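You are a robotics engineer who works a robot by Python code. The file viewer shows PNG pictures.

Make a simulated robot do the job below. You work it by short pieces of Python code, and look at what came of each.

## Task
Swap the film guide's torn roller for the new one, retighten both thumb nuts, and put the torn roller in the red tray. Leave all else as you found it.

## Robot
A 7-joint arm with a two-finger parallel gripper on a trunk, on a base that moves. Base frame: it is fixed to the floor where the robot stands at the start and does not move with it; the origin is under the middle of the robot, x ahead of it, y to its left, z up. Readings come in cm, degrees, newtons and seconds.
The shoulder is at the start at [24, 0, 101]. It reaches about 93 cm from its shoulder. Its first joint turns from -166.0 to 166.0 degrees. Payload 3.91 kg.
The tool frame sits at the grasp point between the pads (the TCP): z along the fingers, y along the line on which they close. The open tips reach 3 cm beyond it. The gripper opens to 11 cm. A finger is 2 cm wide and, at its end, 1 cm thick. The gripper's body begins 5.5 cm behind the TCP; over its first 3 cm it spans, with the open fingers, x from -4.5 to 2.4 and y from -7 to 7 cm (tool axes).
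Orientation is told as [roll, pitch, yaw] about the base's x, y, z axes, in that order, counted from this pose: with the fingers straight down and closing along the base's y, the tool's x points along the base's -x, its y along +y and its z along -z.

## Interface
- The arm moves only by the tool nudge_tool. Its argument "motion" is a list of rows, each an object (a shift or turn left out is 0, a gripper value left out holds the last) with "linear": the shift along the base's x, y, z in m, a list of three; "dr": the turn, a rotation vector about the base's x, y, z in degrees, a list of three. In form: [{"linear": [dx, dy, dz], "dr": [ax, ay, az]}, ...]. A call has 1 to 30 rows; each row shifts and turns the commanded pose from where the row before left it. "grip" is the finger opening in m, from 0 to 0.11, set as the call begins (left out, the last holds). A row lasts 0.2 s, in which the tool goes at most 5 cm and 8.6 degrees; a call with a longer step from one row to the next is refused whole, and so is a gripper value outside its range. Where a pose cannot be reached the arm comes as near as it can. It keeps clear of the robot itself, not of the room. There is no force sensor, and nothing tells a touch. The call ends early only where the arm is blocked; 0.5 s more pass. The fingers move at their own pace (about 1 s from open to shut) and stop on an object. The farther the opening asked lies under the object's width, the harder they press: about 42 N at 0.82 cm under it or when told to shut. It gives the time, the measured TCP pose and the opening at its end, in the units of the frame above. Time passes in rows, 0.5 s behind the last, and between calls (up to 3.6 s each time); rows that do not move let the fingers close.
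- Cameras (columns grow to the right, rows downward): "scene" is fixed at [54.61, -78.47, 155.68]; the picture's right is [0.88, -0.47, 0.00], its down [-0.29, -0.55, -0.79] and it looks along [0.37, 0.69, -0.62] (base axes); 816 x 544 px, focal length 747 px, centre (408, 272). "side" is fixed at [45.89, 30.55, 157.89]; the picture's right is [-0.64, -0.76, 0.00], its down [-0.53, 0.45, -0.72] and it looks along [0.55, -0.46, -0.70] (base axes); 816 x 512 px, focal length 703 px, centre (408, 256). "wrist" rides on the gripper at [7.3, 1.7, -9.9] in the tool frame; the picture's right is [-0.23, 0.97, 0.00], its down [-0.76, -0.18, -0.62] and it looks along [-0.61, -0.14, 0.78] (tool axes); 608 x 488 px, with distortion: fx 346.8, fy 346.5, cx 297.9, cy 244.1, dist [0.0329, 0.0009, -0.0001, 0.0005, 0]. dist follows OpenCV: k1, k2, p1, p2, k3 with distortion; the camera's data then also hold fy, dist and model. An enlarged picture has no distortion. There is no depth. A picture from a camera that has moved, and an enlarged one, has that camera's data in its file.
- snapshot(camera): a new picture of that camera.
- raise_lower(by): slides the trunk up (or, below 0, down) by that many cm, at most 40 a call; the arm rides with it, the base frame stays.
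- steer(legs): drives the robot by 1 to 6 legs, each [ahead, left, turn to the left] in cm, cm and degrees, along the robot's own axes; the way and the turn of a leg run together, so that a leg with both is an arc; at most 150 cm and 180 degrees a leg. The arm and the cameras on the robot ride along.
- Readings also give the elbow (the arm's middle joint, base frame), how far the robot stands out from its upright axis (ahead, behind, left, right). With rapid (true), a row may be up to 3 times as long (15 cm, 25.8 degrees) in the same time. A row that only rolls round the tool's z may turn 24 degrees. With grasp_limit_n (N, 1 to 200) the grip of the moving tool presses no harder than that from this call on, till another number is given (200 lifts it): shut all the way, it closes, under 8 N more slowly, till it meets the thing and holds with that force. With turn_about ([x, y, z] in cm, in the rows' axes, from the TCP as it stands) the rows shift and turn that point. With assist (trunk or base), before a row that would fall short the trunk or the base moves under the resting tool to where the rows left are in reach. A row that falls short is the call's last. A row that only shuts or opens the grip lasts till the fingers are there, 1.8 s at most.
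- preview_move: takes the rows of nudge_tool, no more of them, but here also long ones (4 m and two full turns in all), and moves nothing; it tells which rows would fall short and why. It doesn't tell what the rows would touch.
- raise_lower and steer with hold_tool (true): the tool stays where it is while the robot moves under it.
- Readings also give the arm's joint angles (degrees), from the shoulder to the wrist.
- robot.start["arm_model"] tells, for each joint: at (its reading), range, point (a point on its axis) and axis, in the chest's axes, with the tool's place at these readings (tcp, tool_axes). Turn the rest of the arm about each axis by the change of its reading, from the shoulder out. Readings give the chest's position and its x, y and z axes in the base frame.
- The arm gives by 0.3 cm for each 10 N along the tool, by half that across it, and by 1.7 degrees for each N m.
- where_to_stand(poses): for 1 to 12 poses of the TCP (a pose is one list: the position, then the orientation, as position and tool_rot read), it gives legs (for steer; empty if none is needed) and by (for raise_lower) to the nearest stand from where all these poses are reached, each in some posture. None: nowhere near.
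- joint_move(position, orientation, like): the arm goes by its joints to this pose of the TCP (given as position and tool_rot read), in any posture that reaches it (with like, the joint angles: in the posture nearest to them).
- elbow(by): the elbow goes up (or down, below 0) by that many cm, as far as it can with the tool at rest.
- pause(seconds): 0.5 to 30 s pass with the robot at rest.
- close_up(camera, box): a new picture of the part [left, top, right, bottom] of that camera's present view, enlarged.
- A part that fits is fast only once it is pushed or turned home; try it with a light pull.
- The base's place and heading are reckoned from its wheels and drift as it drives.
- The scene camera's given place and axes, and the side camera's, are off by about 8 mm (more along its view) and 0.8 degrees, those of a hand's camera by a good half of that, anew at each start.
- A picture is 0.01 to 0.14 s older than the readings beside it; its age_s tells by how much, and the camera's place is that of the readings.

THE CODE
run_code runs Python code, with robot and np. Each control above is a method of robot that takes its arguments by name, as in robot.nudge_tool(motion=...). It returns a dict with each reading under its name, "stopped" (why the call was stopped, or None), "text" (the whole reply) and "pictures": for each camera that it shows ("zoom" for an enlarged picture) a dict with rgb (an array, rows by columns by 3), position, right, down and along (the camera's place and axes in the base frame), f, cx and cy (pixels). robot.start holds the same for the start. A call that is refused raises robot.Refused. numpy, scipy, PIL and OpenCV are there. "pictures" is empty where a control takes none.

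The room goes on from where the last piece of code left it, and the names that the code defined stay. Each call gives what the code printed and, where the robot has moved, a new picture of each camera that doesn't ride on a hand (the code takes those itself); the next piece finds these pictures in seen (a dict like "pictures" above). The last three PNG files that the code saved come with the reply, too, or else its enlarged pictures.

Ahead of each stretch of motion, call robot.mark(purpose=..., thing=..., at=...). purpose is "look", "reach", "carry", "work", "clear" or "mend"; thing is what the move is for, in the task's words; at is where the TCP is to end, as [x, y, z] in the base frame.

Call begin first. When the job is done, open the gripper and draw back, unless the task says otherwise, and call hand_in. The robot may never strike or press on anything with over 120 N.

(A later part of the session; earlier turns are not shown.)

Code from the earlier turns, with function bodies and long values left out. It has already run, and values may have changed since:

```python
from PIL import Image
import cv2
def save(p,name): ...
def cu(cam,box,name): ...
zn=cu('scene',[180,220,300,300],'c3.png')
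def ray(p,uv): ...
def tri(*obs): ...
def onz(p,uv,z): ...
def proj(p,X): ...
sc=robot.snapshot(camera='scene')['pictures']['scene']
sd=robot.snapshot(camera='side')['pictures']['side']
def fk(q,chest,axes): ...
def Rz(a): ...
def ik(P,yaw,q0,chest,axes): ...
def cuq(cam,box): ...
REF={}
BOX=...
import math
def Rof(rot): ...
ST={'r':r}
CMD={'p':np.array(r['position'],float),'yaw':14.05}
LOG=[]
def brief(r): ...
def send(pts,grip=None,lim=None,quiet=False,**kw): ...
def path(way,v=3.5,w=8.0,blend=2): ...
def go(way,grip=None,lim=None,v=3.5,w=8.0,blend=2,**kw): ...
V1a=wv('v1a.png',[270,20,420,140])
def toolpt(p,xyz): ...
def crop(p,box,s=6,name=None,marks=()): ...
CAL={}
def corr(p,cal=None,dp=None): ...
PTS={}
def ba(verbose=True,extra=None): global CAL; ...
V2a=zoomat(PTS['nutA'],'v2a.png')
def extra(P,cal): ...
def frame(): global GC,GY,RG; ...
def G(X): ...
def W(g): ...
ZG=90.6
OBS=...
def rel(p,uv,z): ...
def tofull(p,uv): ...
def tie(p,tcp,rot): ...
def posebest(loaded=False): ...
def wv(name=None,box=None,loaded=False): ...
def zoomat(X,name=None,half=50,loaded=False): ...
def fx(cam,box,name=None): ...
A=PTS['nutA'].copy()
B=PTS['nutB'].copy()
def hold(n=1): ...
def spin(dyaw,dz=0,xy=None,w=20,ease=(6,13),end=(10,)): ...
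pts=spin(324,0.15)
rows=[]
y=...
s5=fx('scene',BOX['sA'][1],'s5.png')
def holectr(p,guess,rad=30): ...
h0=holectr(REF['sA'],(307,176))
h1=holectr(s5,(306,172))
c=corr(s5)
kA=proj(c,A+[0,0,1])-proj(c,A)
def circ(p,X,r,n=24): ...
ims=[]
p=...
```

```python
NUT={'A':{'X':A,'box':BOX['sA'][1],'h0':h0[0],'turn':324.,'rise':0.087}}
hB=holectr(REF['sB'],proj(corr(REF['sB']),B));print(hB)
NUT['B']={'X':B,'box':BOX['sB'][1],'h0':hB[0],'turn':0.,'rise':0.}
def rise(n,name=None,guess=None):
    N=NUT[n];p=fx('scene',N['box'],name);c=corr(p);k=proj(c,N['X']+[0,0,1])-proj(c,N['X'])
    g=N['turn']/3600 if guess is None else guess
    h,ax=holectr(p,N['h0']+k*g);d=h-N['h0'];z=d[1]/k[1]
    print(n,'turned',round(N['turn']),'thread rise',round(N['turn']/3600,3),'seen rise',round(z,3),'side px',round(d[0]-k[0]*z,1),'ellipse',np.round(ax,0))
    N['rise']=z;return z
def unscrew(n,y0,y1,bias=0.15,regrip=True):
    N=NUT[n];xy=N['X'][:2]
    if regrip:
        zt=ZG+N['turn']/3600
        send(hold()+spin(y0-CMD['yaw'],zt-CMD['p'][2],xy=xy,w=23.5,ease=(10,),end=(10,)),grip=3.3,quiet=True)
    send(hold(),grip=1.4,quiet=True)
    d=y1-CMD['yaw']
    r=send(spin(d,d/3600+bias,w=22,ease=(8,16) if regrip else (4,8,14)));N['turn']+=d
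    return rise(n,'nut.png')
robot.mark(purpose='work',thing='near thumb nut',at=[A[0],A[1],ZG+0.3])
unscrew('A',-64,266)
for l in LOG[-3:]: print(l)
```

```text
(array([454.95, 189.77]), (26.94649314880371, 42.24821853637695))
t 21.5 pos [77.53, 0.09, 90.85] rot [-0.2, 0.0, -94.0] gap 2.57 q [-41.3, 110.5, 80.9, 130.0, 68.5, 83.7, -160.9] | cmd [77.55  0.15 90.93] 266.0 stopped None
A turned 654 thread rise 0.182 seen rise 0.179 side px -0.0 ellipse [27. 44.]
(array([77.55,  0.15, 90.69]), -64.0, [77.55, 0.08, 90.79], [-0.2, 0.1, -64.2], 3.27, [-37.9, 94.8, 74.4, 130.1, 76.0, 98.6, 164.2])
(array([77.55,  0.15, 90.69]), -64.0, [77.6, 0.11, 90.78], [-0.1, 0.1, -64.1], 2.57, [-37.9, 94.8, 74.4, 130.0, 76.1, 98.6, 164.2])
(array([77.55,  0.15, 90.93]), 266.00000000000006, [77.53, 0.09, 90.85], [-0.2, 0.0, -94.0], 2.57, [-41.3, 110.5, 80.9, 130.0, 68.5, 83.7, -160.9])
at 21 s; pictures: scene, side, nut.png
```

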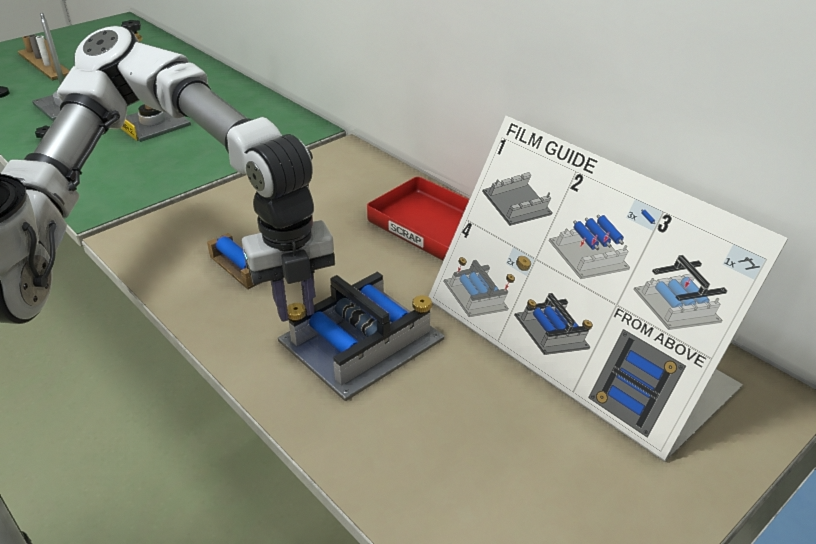

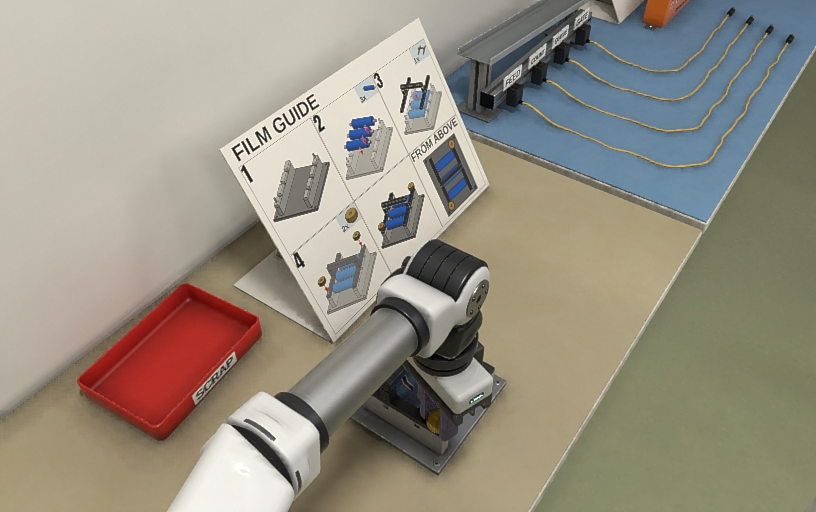

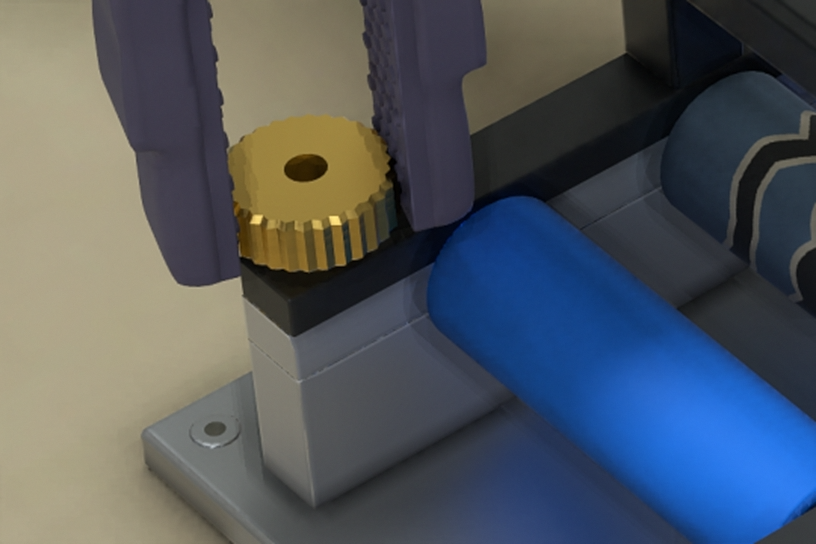

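```python
robot.mark(purpose='work',thing='near thumb nut',at=[A[0],A[1],ZG+0.5])
for i in range(2):
    z=unscrew('A',-64,266,bias=0.18)
    if ST['r']['stopped'] or abs(z-NUT['A']['turn']/3600)>0.03: break
```

```text
t 30.3 pos [77.58, 0.21, 91.05] rot [0.1, 0.1, -93.8] gap 2.59 q [-41.5, 110.0, 80.2, 130.0, 68.6, 84.3, -161.3] | cmd [77.55  0.15 91.05] 266.0 stopped None
A turned 984 thread rise 0.273 seen rise 0.274 side px -0.1 ellipse [27. 44.]
t 38.8 pos [77.48, 0.2, 91.3] rot [0.2, 0.0, -93.8] gap 2.55 q [-42.1, 113.2, 81.1, 129.9, 66.8, 81.7, -160.2] | cmd [77.55  0.15 91.14] 266.0 stopped None
A turned 1314 thread rise 0.365 seen rise 0.362 side px -0.2 ellipse [27. 44.]
at 39 s; pictures: scene, side, nut.png
```

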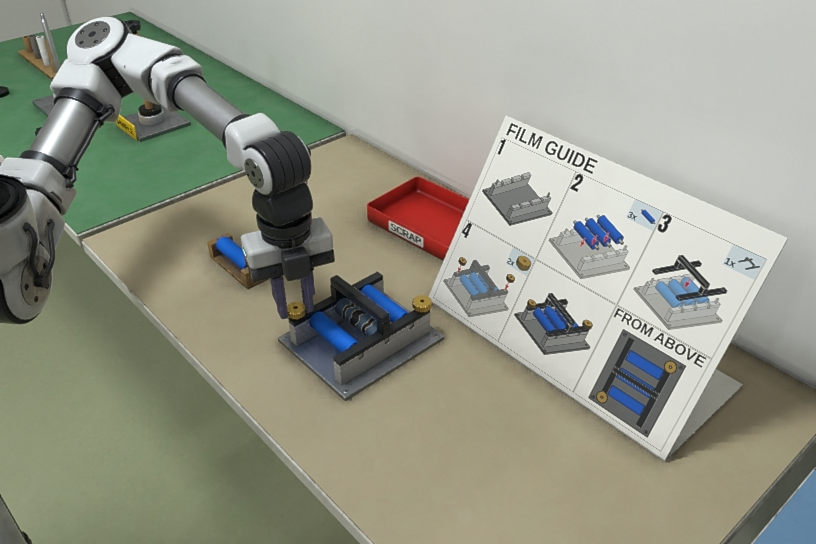

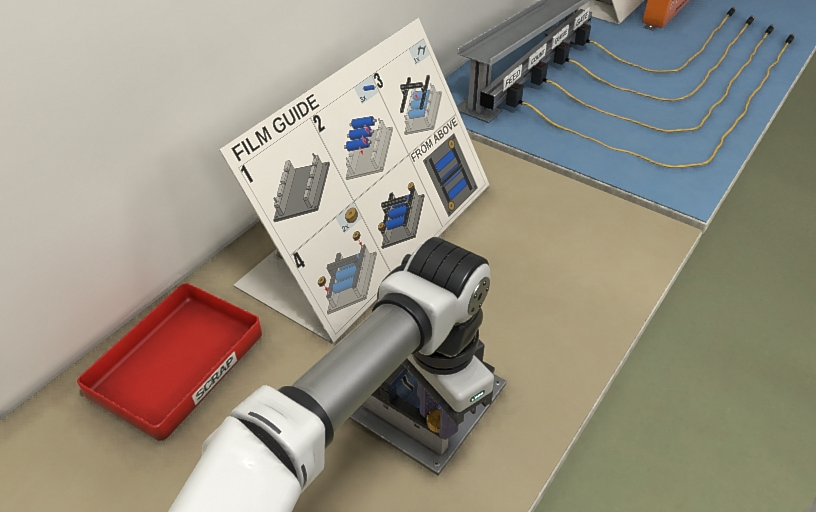

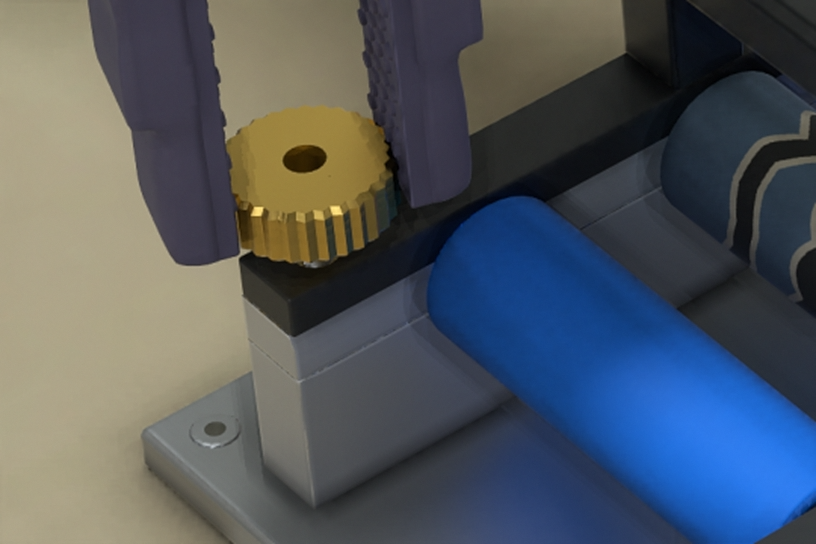

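```python
for l in LOG: print(l)
print(ST['r']['text'])
V6=zoomat(A+[0,0,.36],'v6.png',half=50,loaded=True)
```

```text
(array([77.52,  0.18, 90.6 ]), -62.0, [77.56, 0.07, 90.64], [0.0, 0.0, -62.0], 3.51, [-37.5, 93.8, 73.8, 130.0, 76.4, 99.9, 161.8])
(array([77.57,  0.18, 90.6 ]), -62.0, [77.61, 0.1, 90.65], [-0.1, 0.0, -61.9], 2.57, [-37.5, 93.8, 73.8, 129.9, 76.5, 99.9, 161.9])
(array([77.57,  0.18, 90.75]), 261.99999999999994, [77.45, 0.25, 90.69], [0.0, -0.2, -98.1], 2.55, [-41.3, 110.0, 81.1, 130.1, 69.0, 83.7, -157.1])
(array([77.55,  0.15, 90.69]), -64.0, [77.55, 0.08, 90.79], [-0.2, 0.1, -64.2], 3.27, [-37.9, 94.8, 74.4, 130.1, 76.0, 98.6, 164.2])
(array([77.55,  0.15, 90.69]), -64.0, [77.6, 0.11, 90.78], [-0.1, 0.1, -64.1], 2.57, [-37.9, 94.8, 74.4, 130.0, 76.1, 98.6, 164.2])
(array([77.55,  0.15, 90.93]), 266.00000000000006, [77.53, 0.09, 90.85], [-0.2, 0.0, -94.0], 2.57, [-41.3, 110.5, 80.9, 130.0, 68.5, 83.7, -160.9])
(array([77.55,  0.15, 90.78]), -64.0, [77.43, 0.21, 90.98], [0.1, 0.2, -64.0], 3.26, [-37.5, 94.1, 73.5, 130.0, 76.2, 100.1, 163.8])
(array([77.55,  0.15, 90.78]), -64.0, [77.47, 0.23, 90.97], [0.2, 0.3, -64.0], 2.59, [-37.4, 94.1, 73.6, 130.0, 76.2, 100.1, 163.8])
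(array([77.55,  0.15, 91.05]), 266.00000000000006, [77.58, 0.21, 91.05], [0.1, 0.1, -93.8], 2.59, [-41.5, 110.0, 80.2, 130.0, 68.6, 84.3, -161.3])
(array([77.55,  0.15, 90.87]), -64.0, [77.46, 0.16, 91.13], [0.0, 0.2, -64.2], 3.29, [-37.1, 93.2, 72.6, 129.8, 76.2, 101.4, 163.6])
(array([77.55,  0.15, 90.87]), -64.0, [77.49, 0.17, 91.13], [0.1, 0.3, -64.1], 2.56, [-37.0, 93.2, 72.6, 129.7, 76.3, 101.4, 163.7])
(array([77.55,  0.15, 91.14]), 266.00000000000006, [77.48, 0.2, 91.3], [0.2, 0.0, -93.8], 2.55, [-42.1, 113.2, 81.1, 129.9, 66.8, 81.7, -160.2])
clock: 38.8
position: [77.48, 0.2, 91.3]
tool_rot: [0.2, 0.0, -93.8]
finger_gap: 2.55
joint angles: [-42.1, 113.2, 81.1, 129.9, 66.8, 81.7, -160.2]
elbow: [64.34, 33.63, 115.47]
joints allow a turn about the tool's z of: [340.0, -10.0]
trunk travel left (down, up): [-52.5, 15.7]
robot x, y, heading: [19.65, 2.59, 14.0]
stands out: [61.5, 34.0, 34.0, 34.0]
chest position: [33.54, 5.99, 100.86]
chest axes: [[0.97, 0.2432, -0.0005], [-0.2432, 0.97, 0.0001], [0.0005, 0.0, 1.0]]
at 39 s; pictures: v6.png
```

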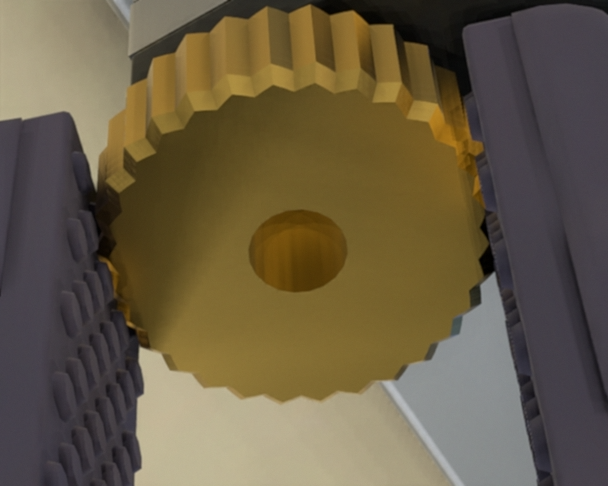

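```python
CMD['p']=CMD['p']+[-0.05,0.02,0.26]
def sync(k=0.5):
    CMD['p']=CMD['p']+k*(np.array(ST['r']['position'])-CMD['p'])
def unscrew(n,y0,y1,bias=0.18,regrip=True):
    N=NUT[n];xy=N['X'][:2]
    if regrip:
        zt=ZG+N['turn']/3600-0.05
        send(hold()+spin(y0-CMD['yaw'],zt-CMD['p'][2],xy=xy,w=23.5,ease=(10,),end=(10,)),grip=3.3,quiet=True);sync()
    send(hold(),grip=1.4,quiet=True)
    d=y1-CMD['yaw']
    r=send(spin(d,d/3600+bias,w=22,ease=(8,16) if regrip else (4,8,14)));N['turn']+=d
    return rise(n,'nut.png')
unscrew('A',-64,266)
for l in LOG[-3:]: print(l)
```

```text
t 47.8 pos [77.6, 0.33, 91.17] rot [0.0, 0.2, -94.0] gap 2.57 q [-41.5, 111.3, 80.8, 129.9, 67.9, 83.4, -160.7] | cmd [77.42  0.12 91.23] 266.0 stopped None
A turned 1644 thread rise 0.457 seen rise 0.454 side px -0.1 ellipse [27. 44.]
(array([77.55,  0.15, 90.91]), -64.0, [77.3, 0.1, 91.0], [-0.3, 0.1, -64.1], 3.27, [-37.8, 94.6, 74.4, 130.1, 76.0, 98.8, 164.2])
(array([77.42,  0.12, 90.96]), -64.0, [77.46, 0.16, 91.11], [-0.2, 0.1, -64.1], 2.57, [-37.9, 94.7, 74.2, 130.0, 75.9, 99.0, 164.3])
(array([77.42,  0.12, 91.23]), 266.00000000000006, [77.6, 0.33, 91.17], [0.0, 0.2, -94.0], 2.57, [-41.5, 111.3, 80.8, 129.9, 67.9, 83.4, -160.7])
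at 48 s; pictures: scene, side, nut.png
```

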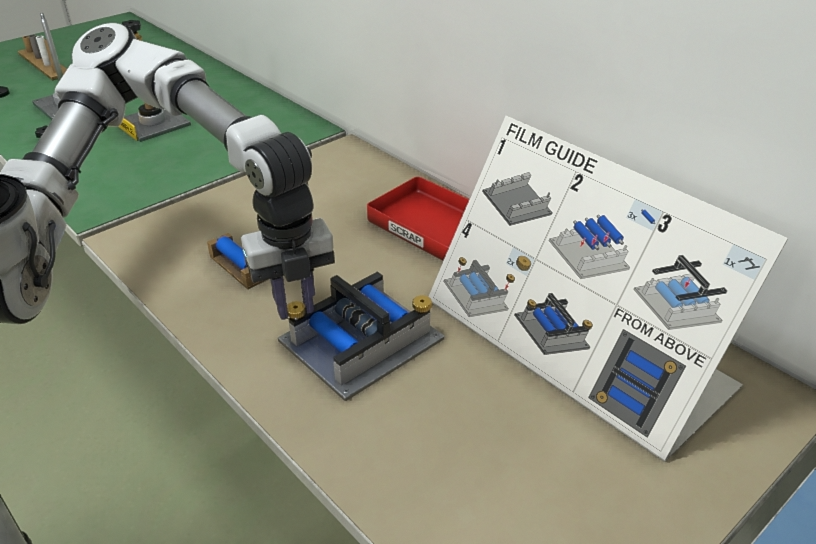

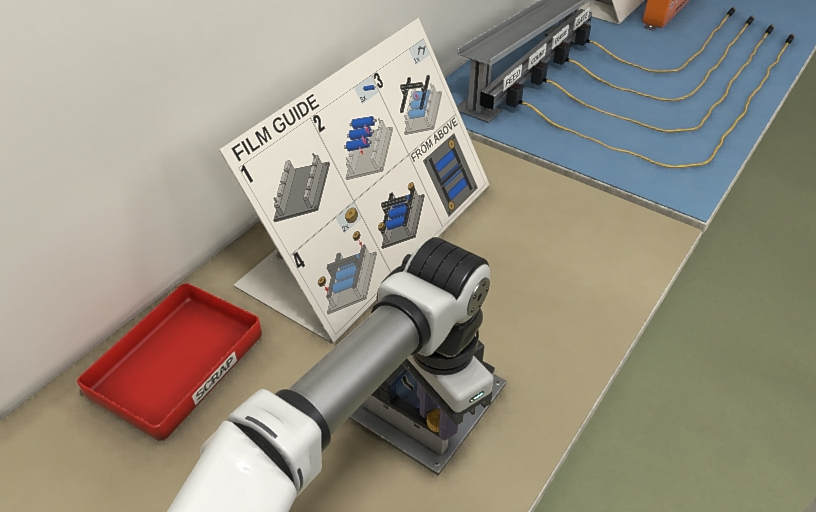

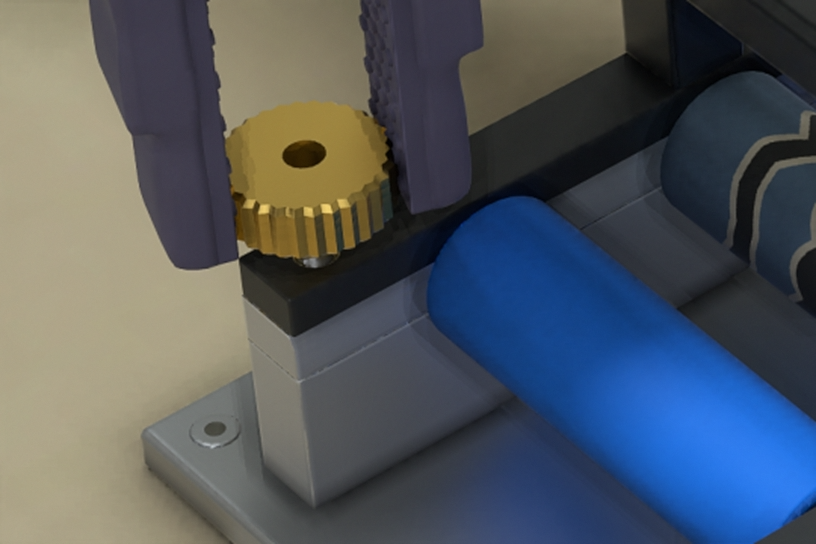

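```python
CMD['p']=CMD['p']+[0.08,0.04,0.03]
robot.mark(purpose='work',thing='near thumb nut',at=[A[0],A[1],ZG+0.7])
unscrew('A',-64,266)
for l in LOG[-3:]: print(l)
```

```text
t 56.8 pos [77.48, 0.15, 91.19] rot [0.1, 0.1, -93.6] gap 2.57 q [-41.4, 110.1, 79.9, 129.9, 68.4, 84.6, -161.5] | cmd [77.47  0.19 91.26] 266.0 stopped None
A turned 1974 thread rise 0.548 seen rise 0.647 side px -3.4 ellipse [28. 44.]
(array([77.55,  0.15, 91.01]), -64.0, [77.39, 0.24, 90.97], [-0.3, 0.1, -64.1], 3.28, [-37.5, 93.6, 73.8, 129.9, 76.5, 100.0, 164.1])
(array([77.47,  0.19, 90.99]), -64.0, [77.51, 0.22, 91.14], [-0.3, 0.1, -64.0], 2.57, [-37.5, 93.6, 73.8, 129.9, 76.4, 100.0, 164.0])
(array([77.47,  0.19, 91.26]), 266.00000000000006, [77.48, 0.15, 91.19], [0.1, 0.1, -93.6], 2.57, [-41.4, 110.1, 79.9, 129.9, 68.4, 84.6, -161.5])
at 57 s; pictures: scene, side, nut.png
```

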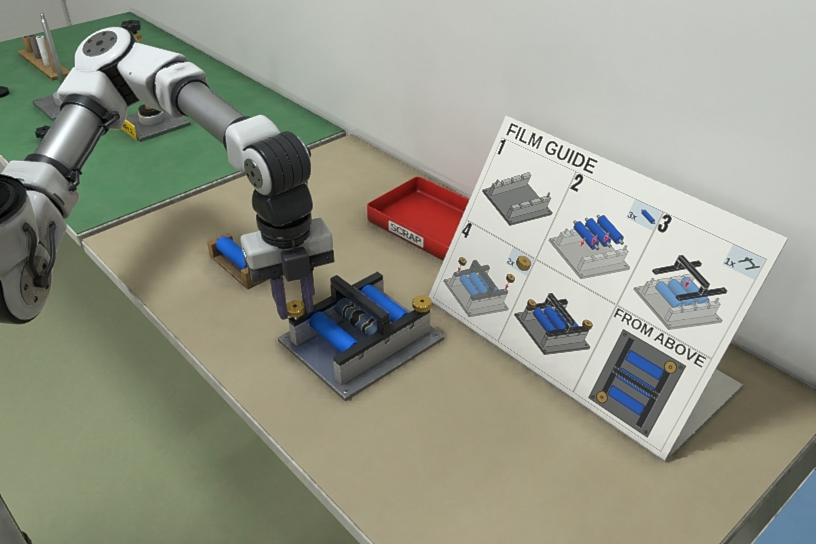

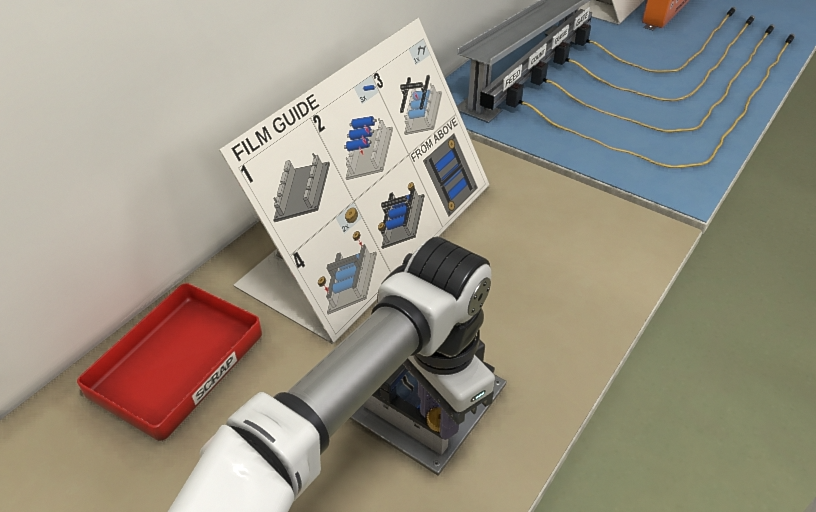

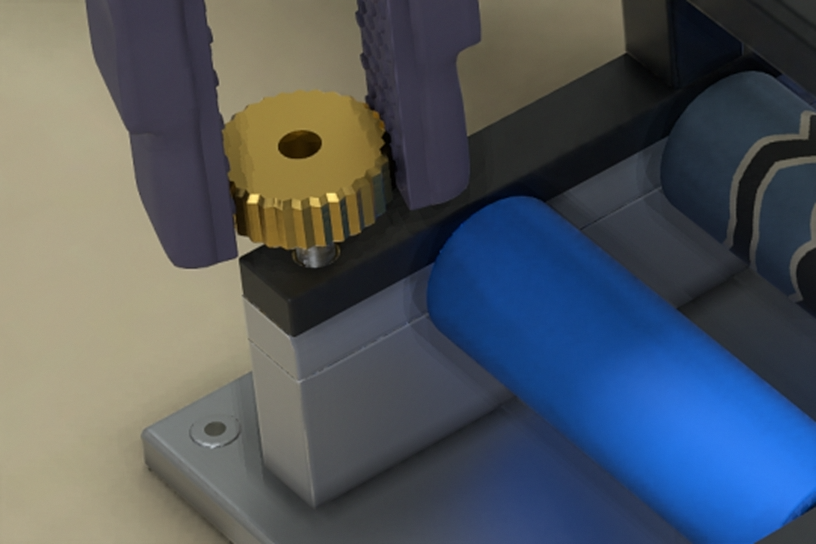

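```python
VA=wv('va.png',[255,170,375,266],loaded=True)
CMD['p']=np.array([77.5,0.17,91.22])
PA=W([-7,12.8,0]);zdown=91.22-(87.15+0.647-82.03)
print(PA,zdown)
robot.mark(purpose='carry',thing='near thumb nut',at=[PA[0],PA[1],zdown])
way=[(77.5,0.17,93.2,266,1.0),(PA[0],PA[1],92.6,190,2.0),(PA[0],PA[1],zdown+1.2,150,2.0),(PA[0],PA[1],zdown+0.25,150,0.6)]
try:
    r=go(way,w=18)
except robot.Refused as e:
    print('refused',e); r=go(way,w=8.4)
sPA=fx('scene',[235,280,325,340],'spa.png')
```

```text
[75.85  7.55  0.  ] 85.45299999999999
refused row 4 steps farther than a row can; nothing moved
t 61.1 pos [75.86, 7.53, 85.82] rot [0.0, -0.1, 149.9] gap 2.57 q [-52.6, 91.0, 80.4, 136.6, 82.3, 96.1, -40.3] | cmd [75.85  7.55 85.7 ] 150.0 stopped None
at 61 s; pictures: scene, side, va.png, spa.png
```

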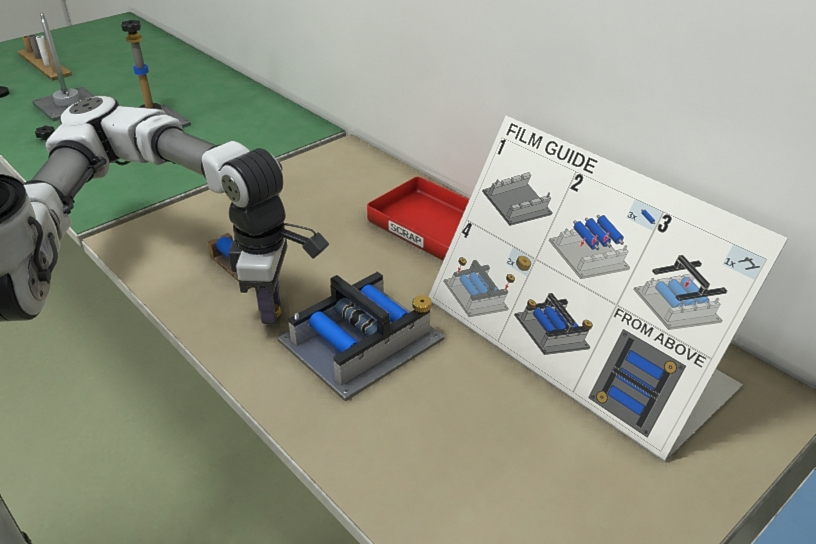

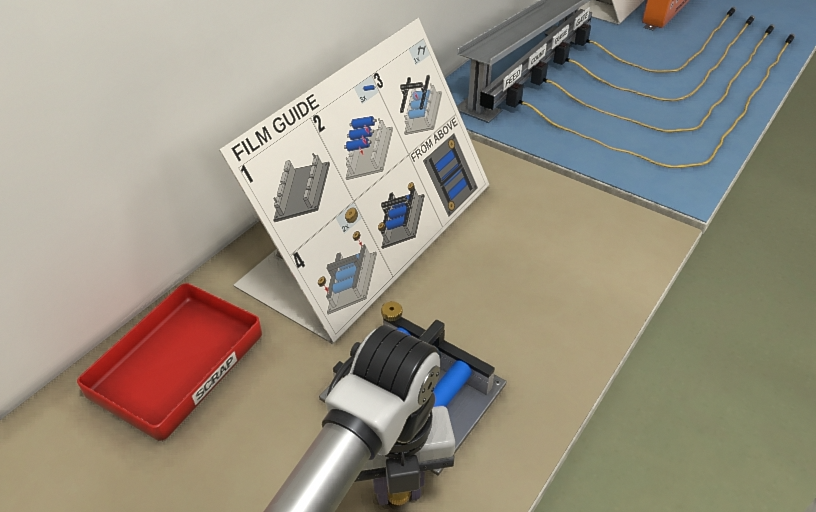

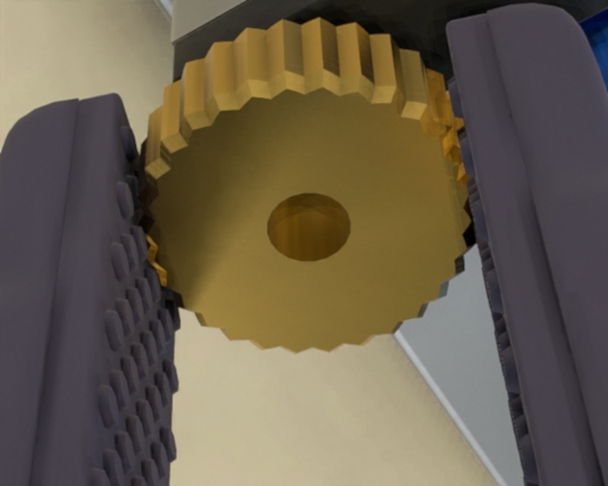

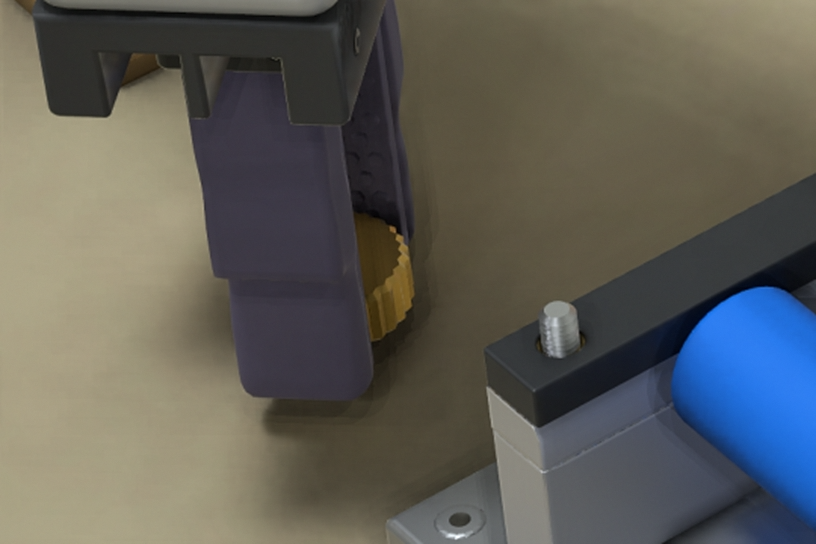

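```python
sync()
r=go([(PA[0],PA[1],85.36,150)],v=0.2,blend=1)
VA2=wv('va2.png',[255,170,375,266],loaded=True)
robot.mark(purpose='clear',thing='near thumb nut',at=[PA[0],PA[1],88])
r=send(hold(),grip=3.5)
VA3=wv('va3.png',[255,170,375,266])
```

```text
t 61.9 pos [75.76, 7.66, 85.23] rot [0.0, -0.1, 149.9] gap 2.57 q [-52.7, 90.8, 80.9, 136.8, 82.8, 95.8, -40.3] | cmd [75.85  7.55 85.36] 150.0 stopped None
t 62.7 pos [75.76, 7.65, 85.19] rot [0.0, -0.1, 149.9] gap 3.46 q [-52.7, 90.7, 81.0, 136.8, 82.9, 95.8, -40.3] | cmd [75.85  7.55 85.36] 150.0 stopped None
at 63 s; pictures: scene, side, va2.png, va3.png
```

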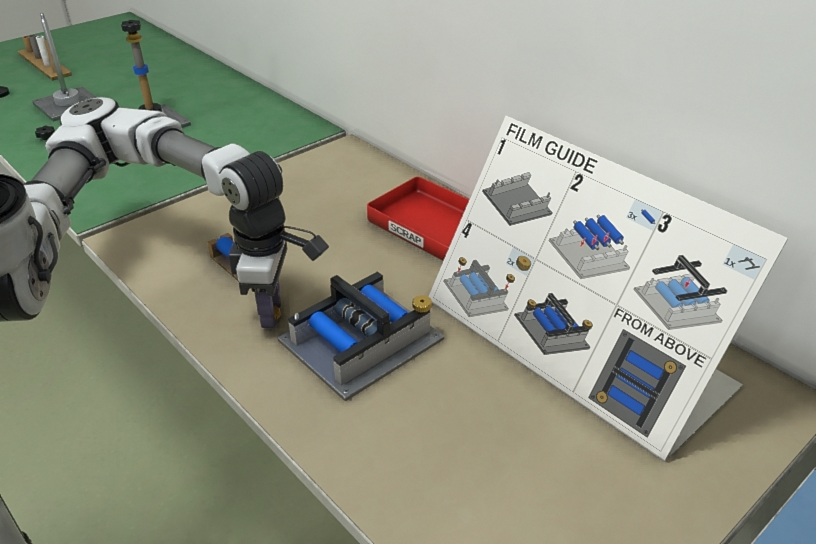

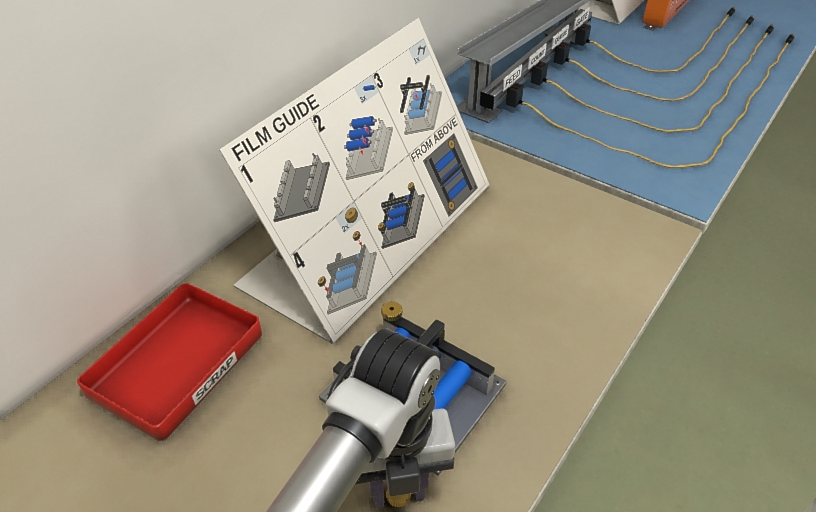

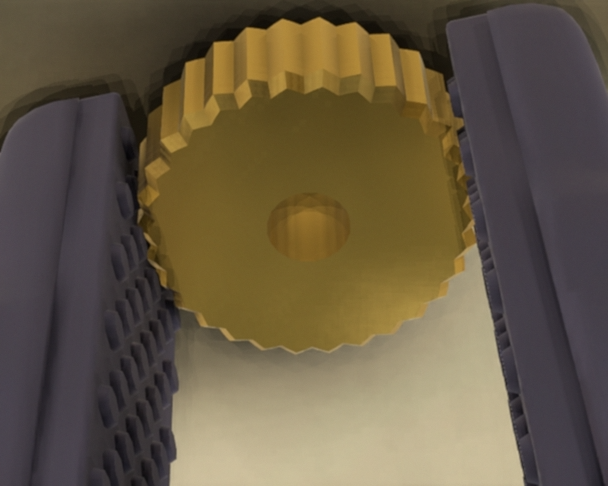

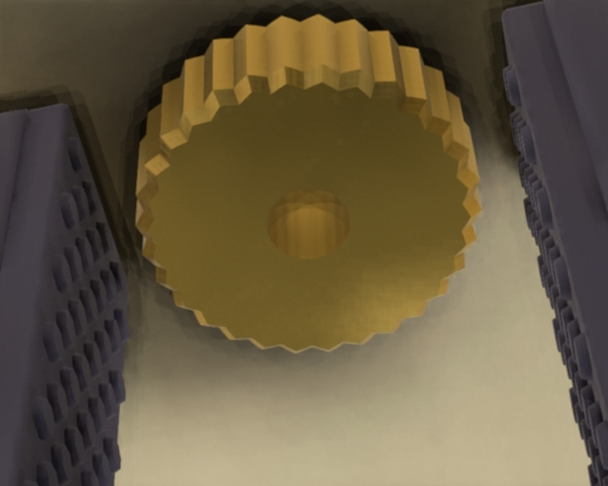

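```python
sync(0.4)
PTS['PA']=onz(corr(VA3),(308,224),VA3['tcp'][2]-1.93);print(PTS['PA'])
robot.mark(purpose='reach',thing='far thumb nut',at=[B[0],B[1],93])
c=CMD['p']
r=go([(c[0],c[1],89,130,2),(c[0]+2,c[1]-1.5,95.3,95,2.5),(B[0]-1.5,B[1]+1.2,95.3,-20,2.5),(B[0],B[1],93,-48,1.5)],w=8.4)
V7f=wv('v7f.png');V7a=zoomat(B,'v7a.png');print(proj(corr(V7a),B))
V7b=zoomat(PTS['s4'],'v7b.png');print(proj(corr(V7b),PTS['s4']))
```

```text
[75.81  7.59 83.36]
t 68.2 pos [93.98, -6.32, 93.17] rot [-0.1, 0.1, -48.2] gap 3.46 q [-17.4, 99.4, 80.2, 93.4, 79.8, 99.1, 164.7] | cmd [94.12 -6.32 93.  ] -48.0 stopped None
[304.3 248.6]
[307.07 245.72]
at 68 s; pictures: scene, side, v7f.png, v7a.png, v7b.png
```

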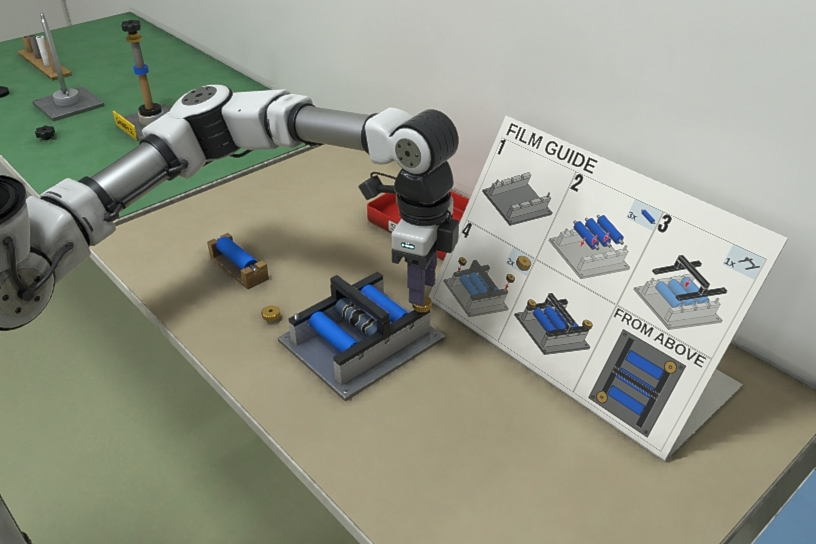

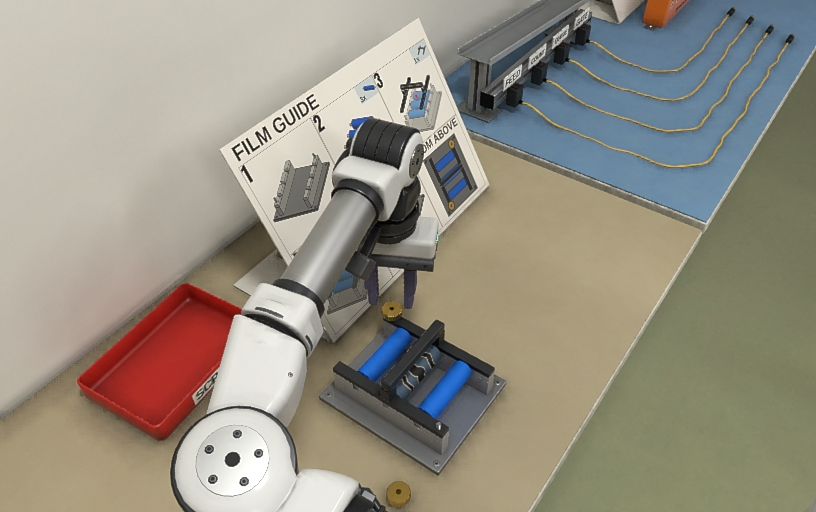

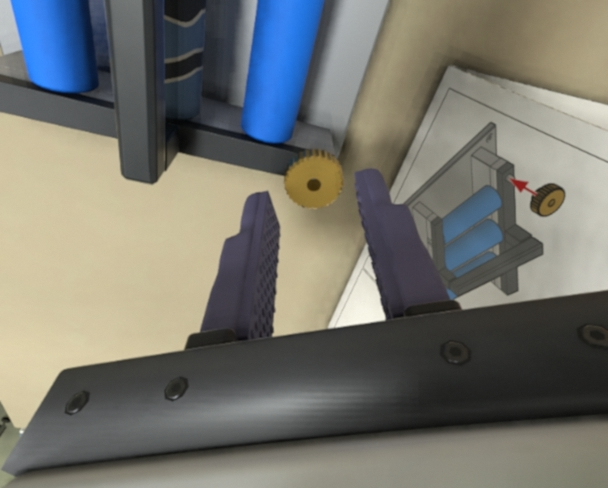

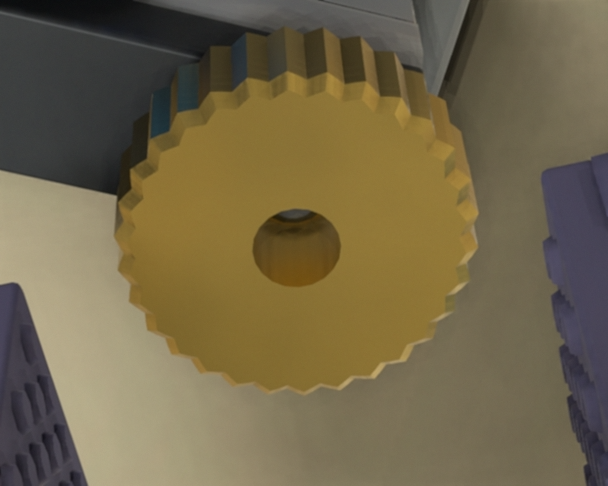

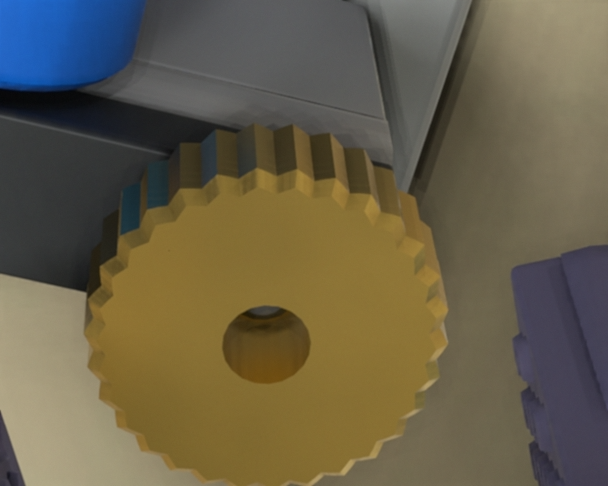

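```python
OBS+=[(V7a,'nutB',(297,248),1.5)]
ba(verbose=False,extra=extra);frame();print(PTS['nutA'],PTS['nutB'],GC,GY)
dp=CAL['poses'][tuple(V7a['tcp'])];CMD['p']=V7a['tcp']+dp[:3];print(CMD['p'])
B=PTS['nutB'].copy();NUT['B']['X']=B
robot.mark(purpose='reach',thing='far thumb nut',at=[B[0],B[1],ZG])
r=go([(B[0],B[1],ZG,-50)],v=1.2)
V8=zoomat(B,'v8.png',half=75);h=holectr(V8,proj(corr(V8),B),rad=50);print(h,rel(V8,h[0],B[2]))
```

```text
[77.54  0.14 88.67] [94.09 -6.33 88.67] [85.82 -3.09  0.  ] 14.489510188632224
[94.08 -6.31 93.07]
t 69.5 pos [93.98, -6.2, 90.57] rot [-0.2, 0.1, -49.8] gap 3.46 q [-17.8, 97.5, 82.1, 94.7, 81.7, 97.3, 166.0] | cmd [94.09 -6.33 90.6 ] -50.0 stopped None
(array([302.7 , 246.85]), (54.77216339111328, 66.76953125)) (array([ 0.03, -0.07, -1.92]), array([-0.07, -0.02,  1.92]))
at 69 s; pictures: scene, side, v8.png
```

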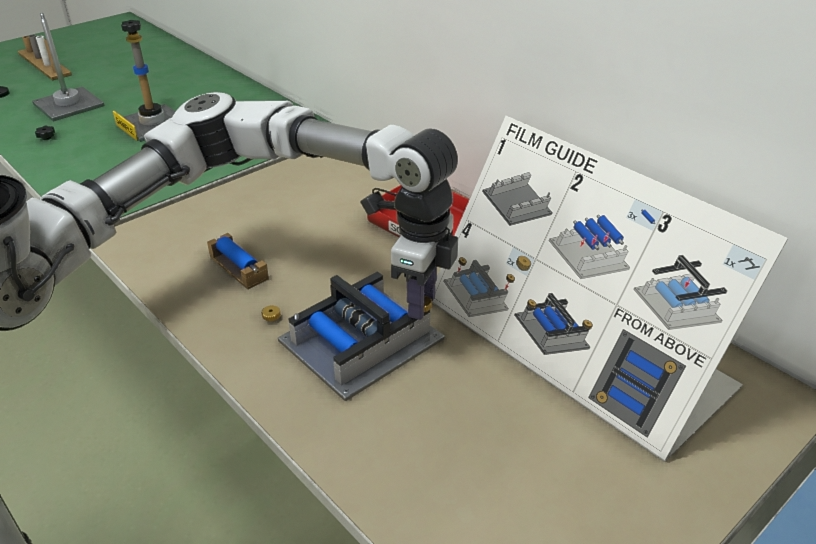

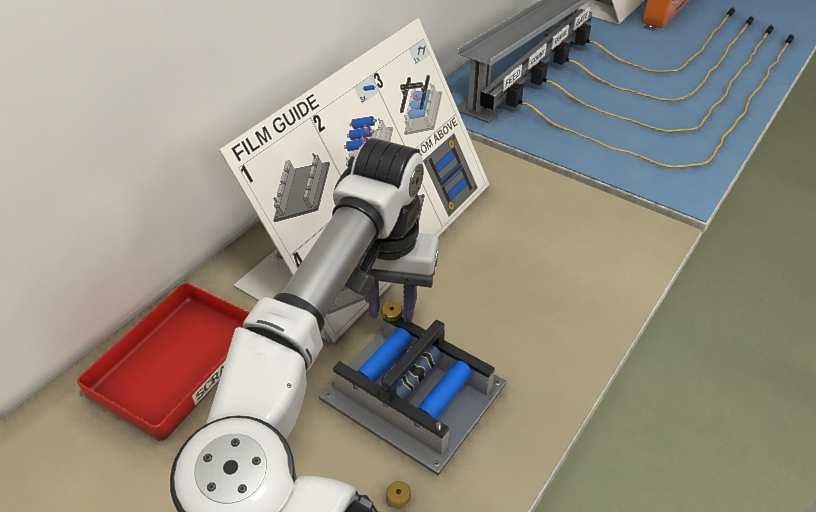

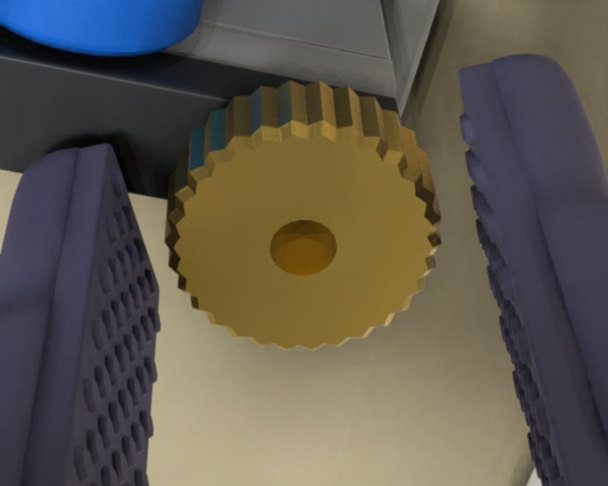

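```python
def sync(k=0.3):
    CMD['p']=CMD['p']+k*(np.array(ST['r']['position'])-CMD['p'])
robot.mark(purpose='work',thing='far thumb nut',at=[B[0],B[1],ZG+0.1])
unscrew('B',-50,276,bias=0.02,regrip=False)
```

```text
t 74.4 pos [94.11, -6.24, 90.69] rot [-0.1, 0.1, -83.8] gap 2.64 q [-18.0, 112.7, 96.1, 94.6, 67.6, 82.8, -156.1] | cmd [94.09 -6.33 90.71] 276.0 stopped None
B turned 326 thread rise 0.091 seen rise 0.086 side px 0.0 ellipse [26. 42.]
at 74 s; pictures: scene, side, nut.png
```

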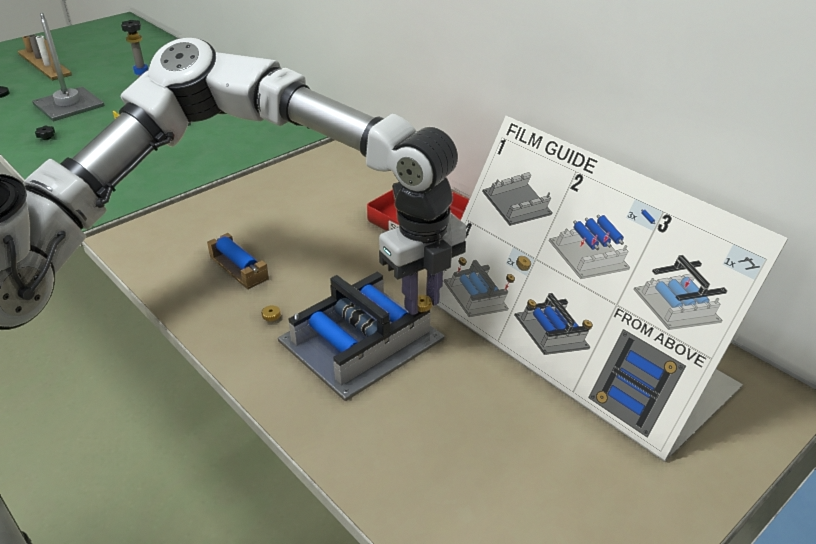

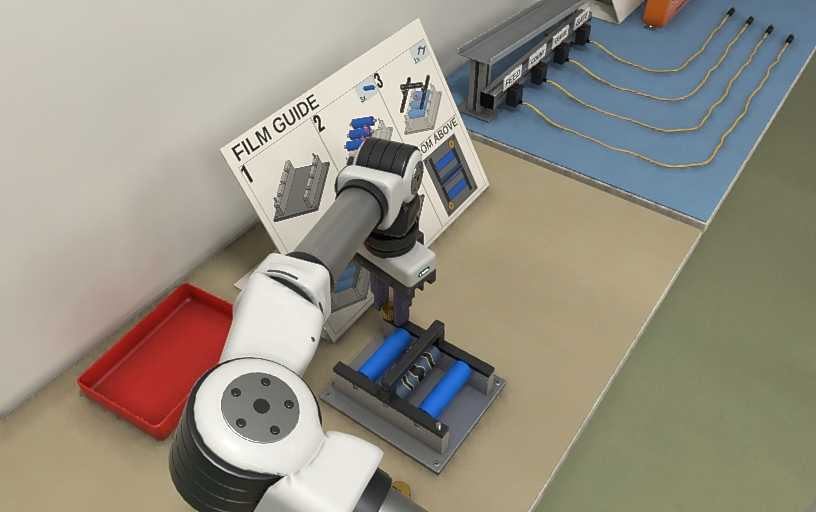

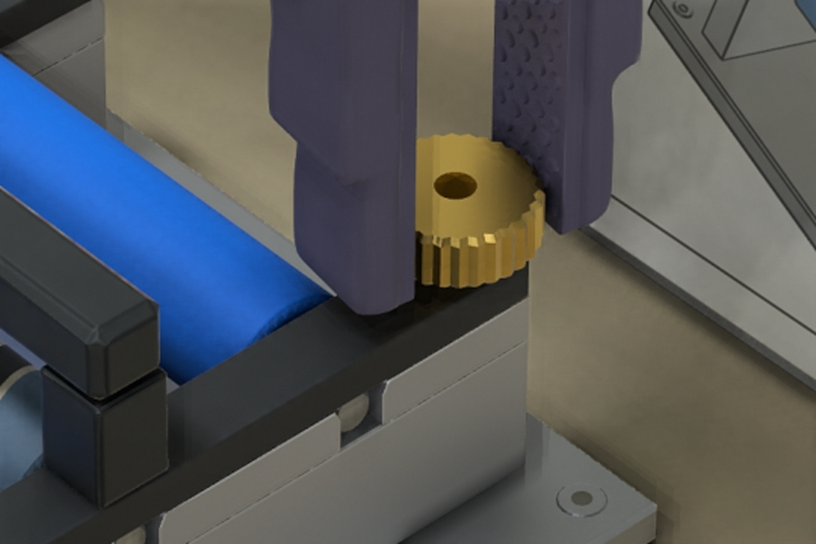

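```python
robot.mark(purpose='work',thing='far thumb nut',at=[B[0],B[1],ZG+0.7])
for i in range(5):
    z=unscrew('B',-50,280,bias=(0.02,0.02,0.1,0.18,0.22)[i])
    if ST['r']['stopped'] or abs(z-NUT['B']['turn']/3600)>0.035: break
```

```text
t 83.1 pos [93.99, -6.32, 90.8] rot [-0.1, 0.0, -80.0] gap 2.61 q [-18.0, 112.6, 95.9, 94.5, 67.7, 83.0, -159.8] | cmd [94.05 -6.29 90.78] 280.0 stopped None
B turned 656 thread rise 0.182 seen rise 0.179 side px -0.1 ellipse [26. 42.]
t 92.2 pos [94.0, -6.35, 90.98] rot [0.1, 0.4, -80.2] gap 2.63 q [-18.0, 112.8, 95.6, 94.5, 67.7, 83.4, -159.8] | cmd [94.07 -6.33 90.9 ] 280.0 stopped None
B turned 986 thread rise 0.274 seen rise 0.269 side px -0.1 ellipse [26. 43.]
t 101.4 pos [94.12, -6.29, 91.0] rot [0.1, 0.1, -80.2] gap 2.64 q [-18.3, 110.1, 92.9, 94.6, 70.3, 85.7, -160.9] | cmd [94.09 -6.36 91.03] 280.0 stopped None
B turned 1316 thread rise 0.366 seen rise 0.365 side px -0.1 ellipse [26. 42.]
t 110.2 pos [94.07, -6.3, 91.13] rot [-0.2, 0.0, -80.2] gap 2.64 q [-18.1, 111.7, 94.6, 94.3, 68.3, 84.3, -159.9] | cmd [94.1  -6.31 91.2 ] 280.0 stopped None
B turned 1646 thread rise 0.457 seen rise 0.454 side px -0.1 ellipse [27. 43.]
t 119.0 pos [94.02, -6.27, 91.42] rot [0.1, 0.1, -80.2] gap 2.64 q [-18.2, 113.3, 95.6, 94.5, 67.1, 83.1, -159.5] | cmd [94.07 -6.33 91.36] 280.0 stopped None
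B turned 1976 thread rise 0.549 seen rise 0.804 side px -4.8 ellipse [26. 43.]
at 119 s; pictures: scene, side, nut.png
```

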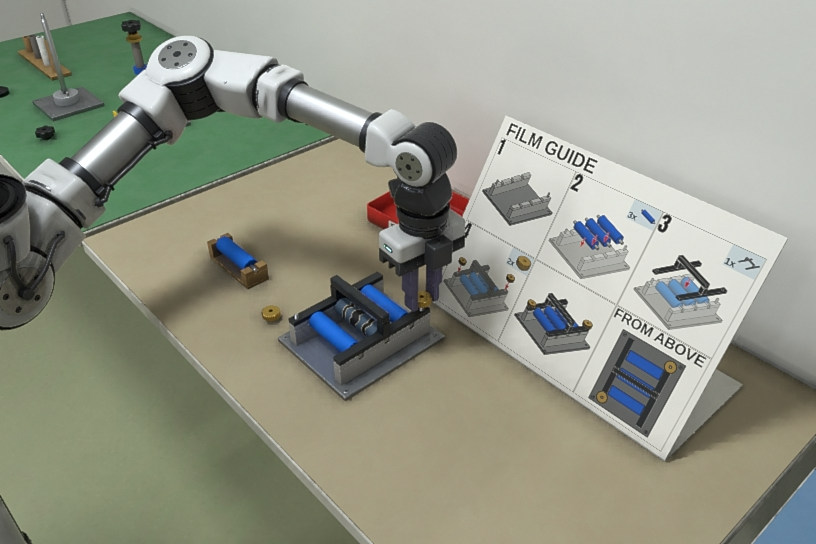

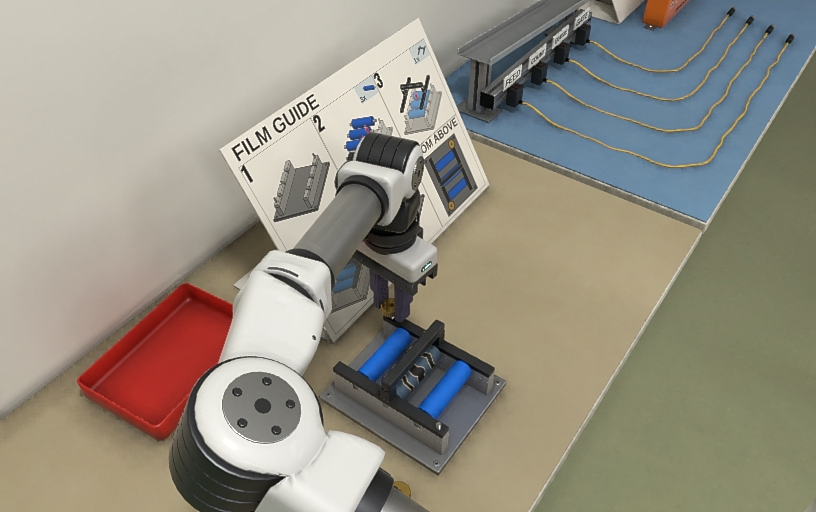

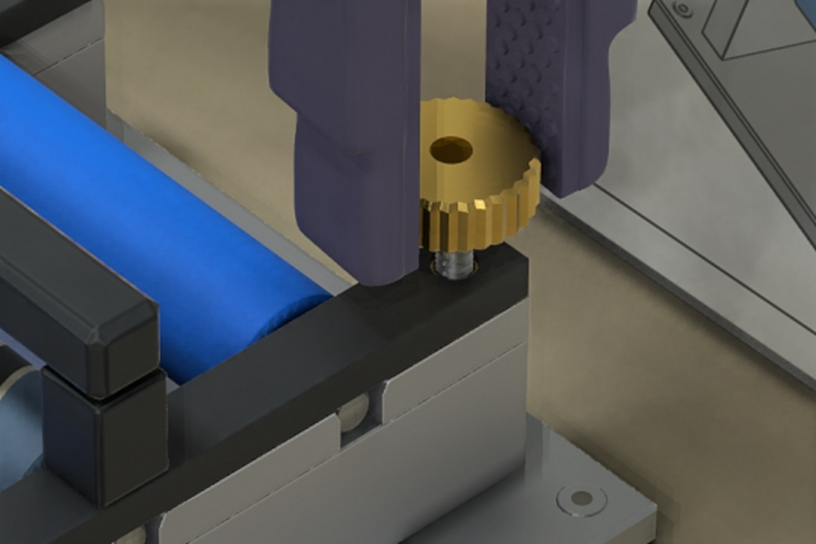

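```python
VB=wv('vb.png',[255,170,375,266],loaded=True)
cs,cd=corr(sc),corr(sd)
for a,b in [((432,290),(333,342)),((505,116),(220,149)),((786,236),(418,18)),((667,460),(489,186))]: print('card',G(tri((cs,a),(cd,b))[0]))
for a,b in [((368,206),(160,436)),((418,177),(79,380))]: print('tray',tri((cs,a),(cd,b)))
for uv in [(160,436),(79,380),(187,284),(260,320)]: print(onz(cd,uv,84.6),G(onz(cd,uv,84.6)))
cn=corr(zn)
for uv in [(462,473),(604,404),(205,252)]: print('cradle',onz(cn,uv,81.95))
for z in (84.5,85): print('pins',onz(cn,(515,343),z),onz(cn,(258,128),z))
```

```text
card [13.67  0.18 83.38]
card [ 28.15   0.21 108.49]
card [ 28.54 -41.5  108.62]
card [ 13.84 -42.    82.29]
tray (array([99.64, 25.05, 84.73]), array([0.61, 0.61]))
tray (array([112.34,  29.28,  85.48]), array([0.08, 0.08]))
[98.99 25.04 84.6 ] [19.79 23.94 84.6 ]
[113.03  29.26  84.6 ] [34.45 24.51 84.6 ]
[119.43  10.94  84.6 ] [36.06  5.18 84.6 ]
[106.86   6.51  84.6 ] [22.78  4.03 84.6 ]
cradle [74.81 15.97 81.95]
cradle [78.61 16.95 81.95]
cradle [71.87 27.28 81.95]
pins [76.71 16.85 84.5 ] [73.86 28.16 84.5 ]
pins [76.55 16.19 85.  ] [73.72 27.42 85.  ]
at 119 s; pictures: vb.png
```

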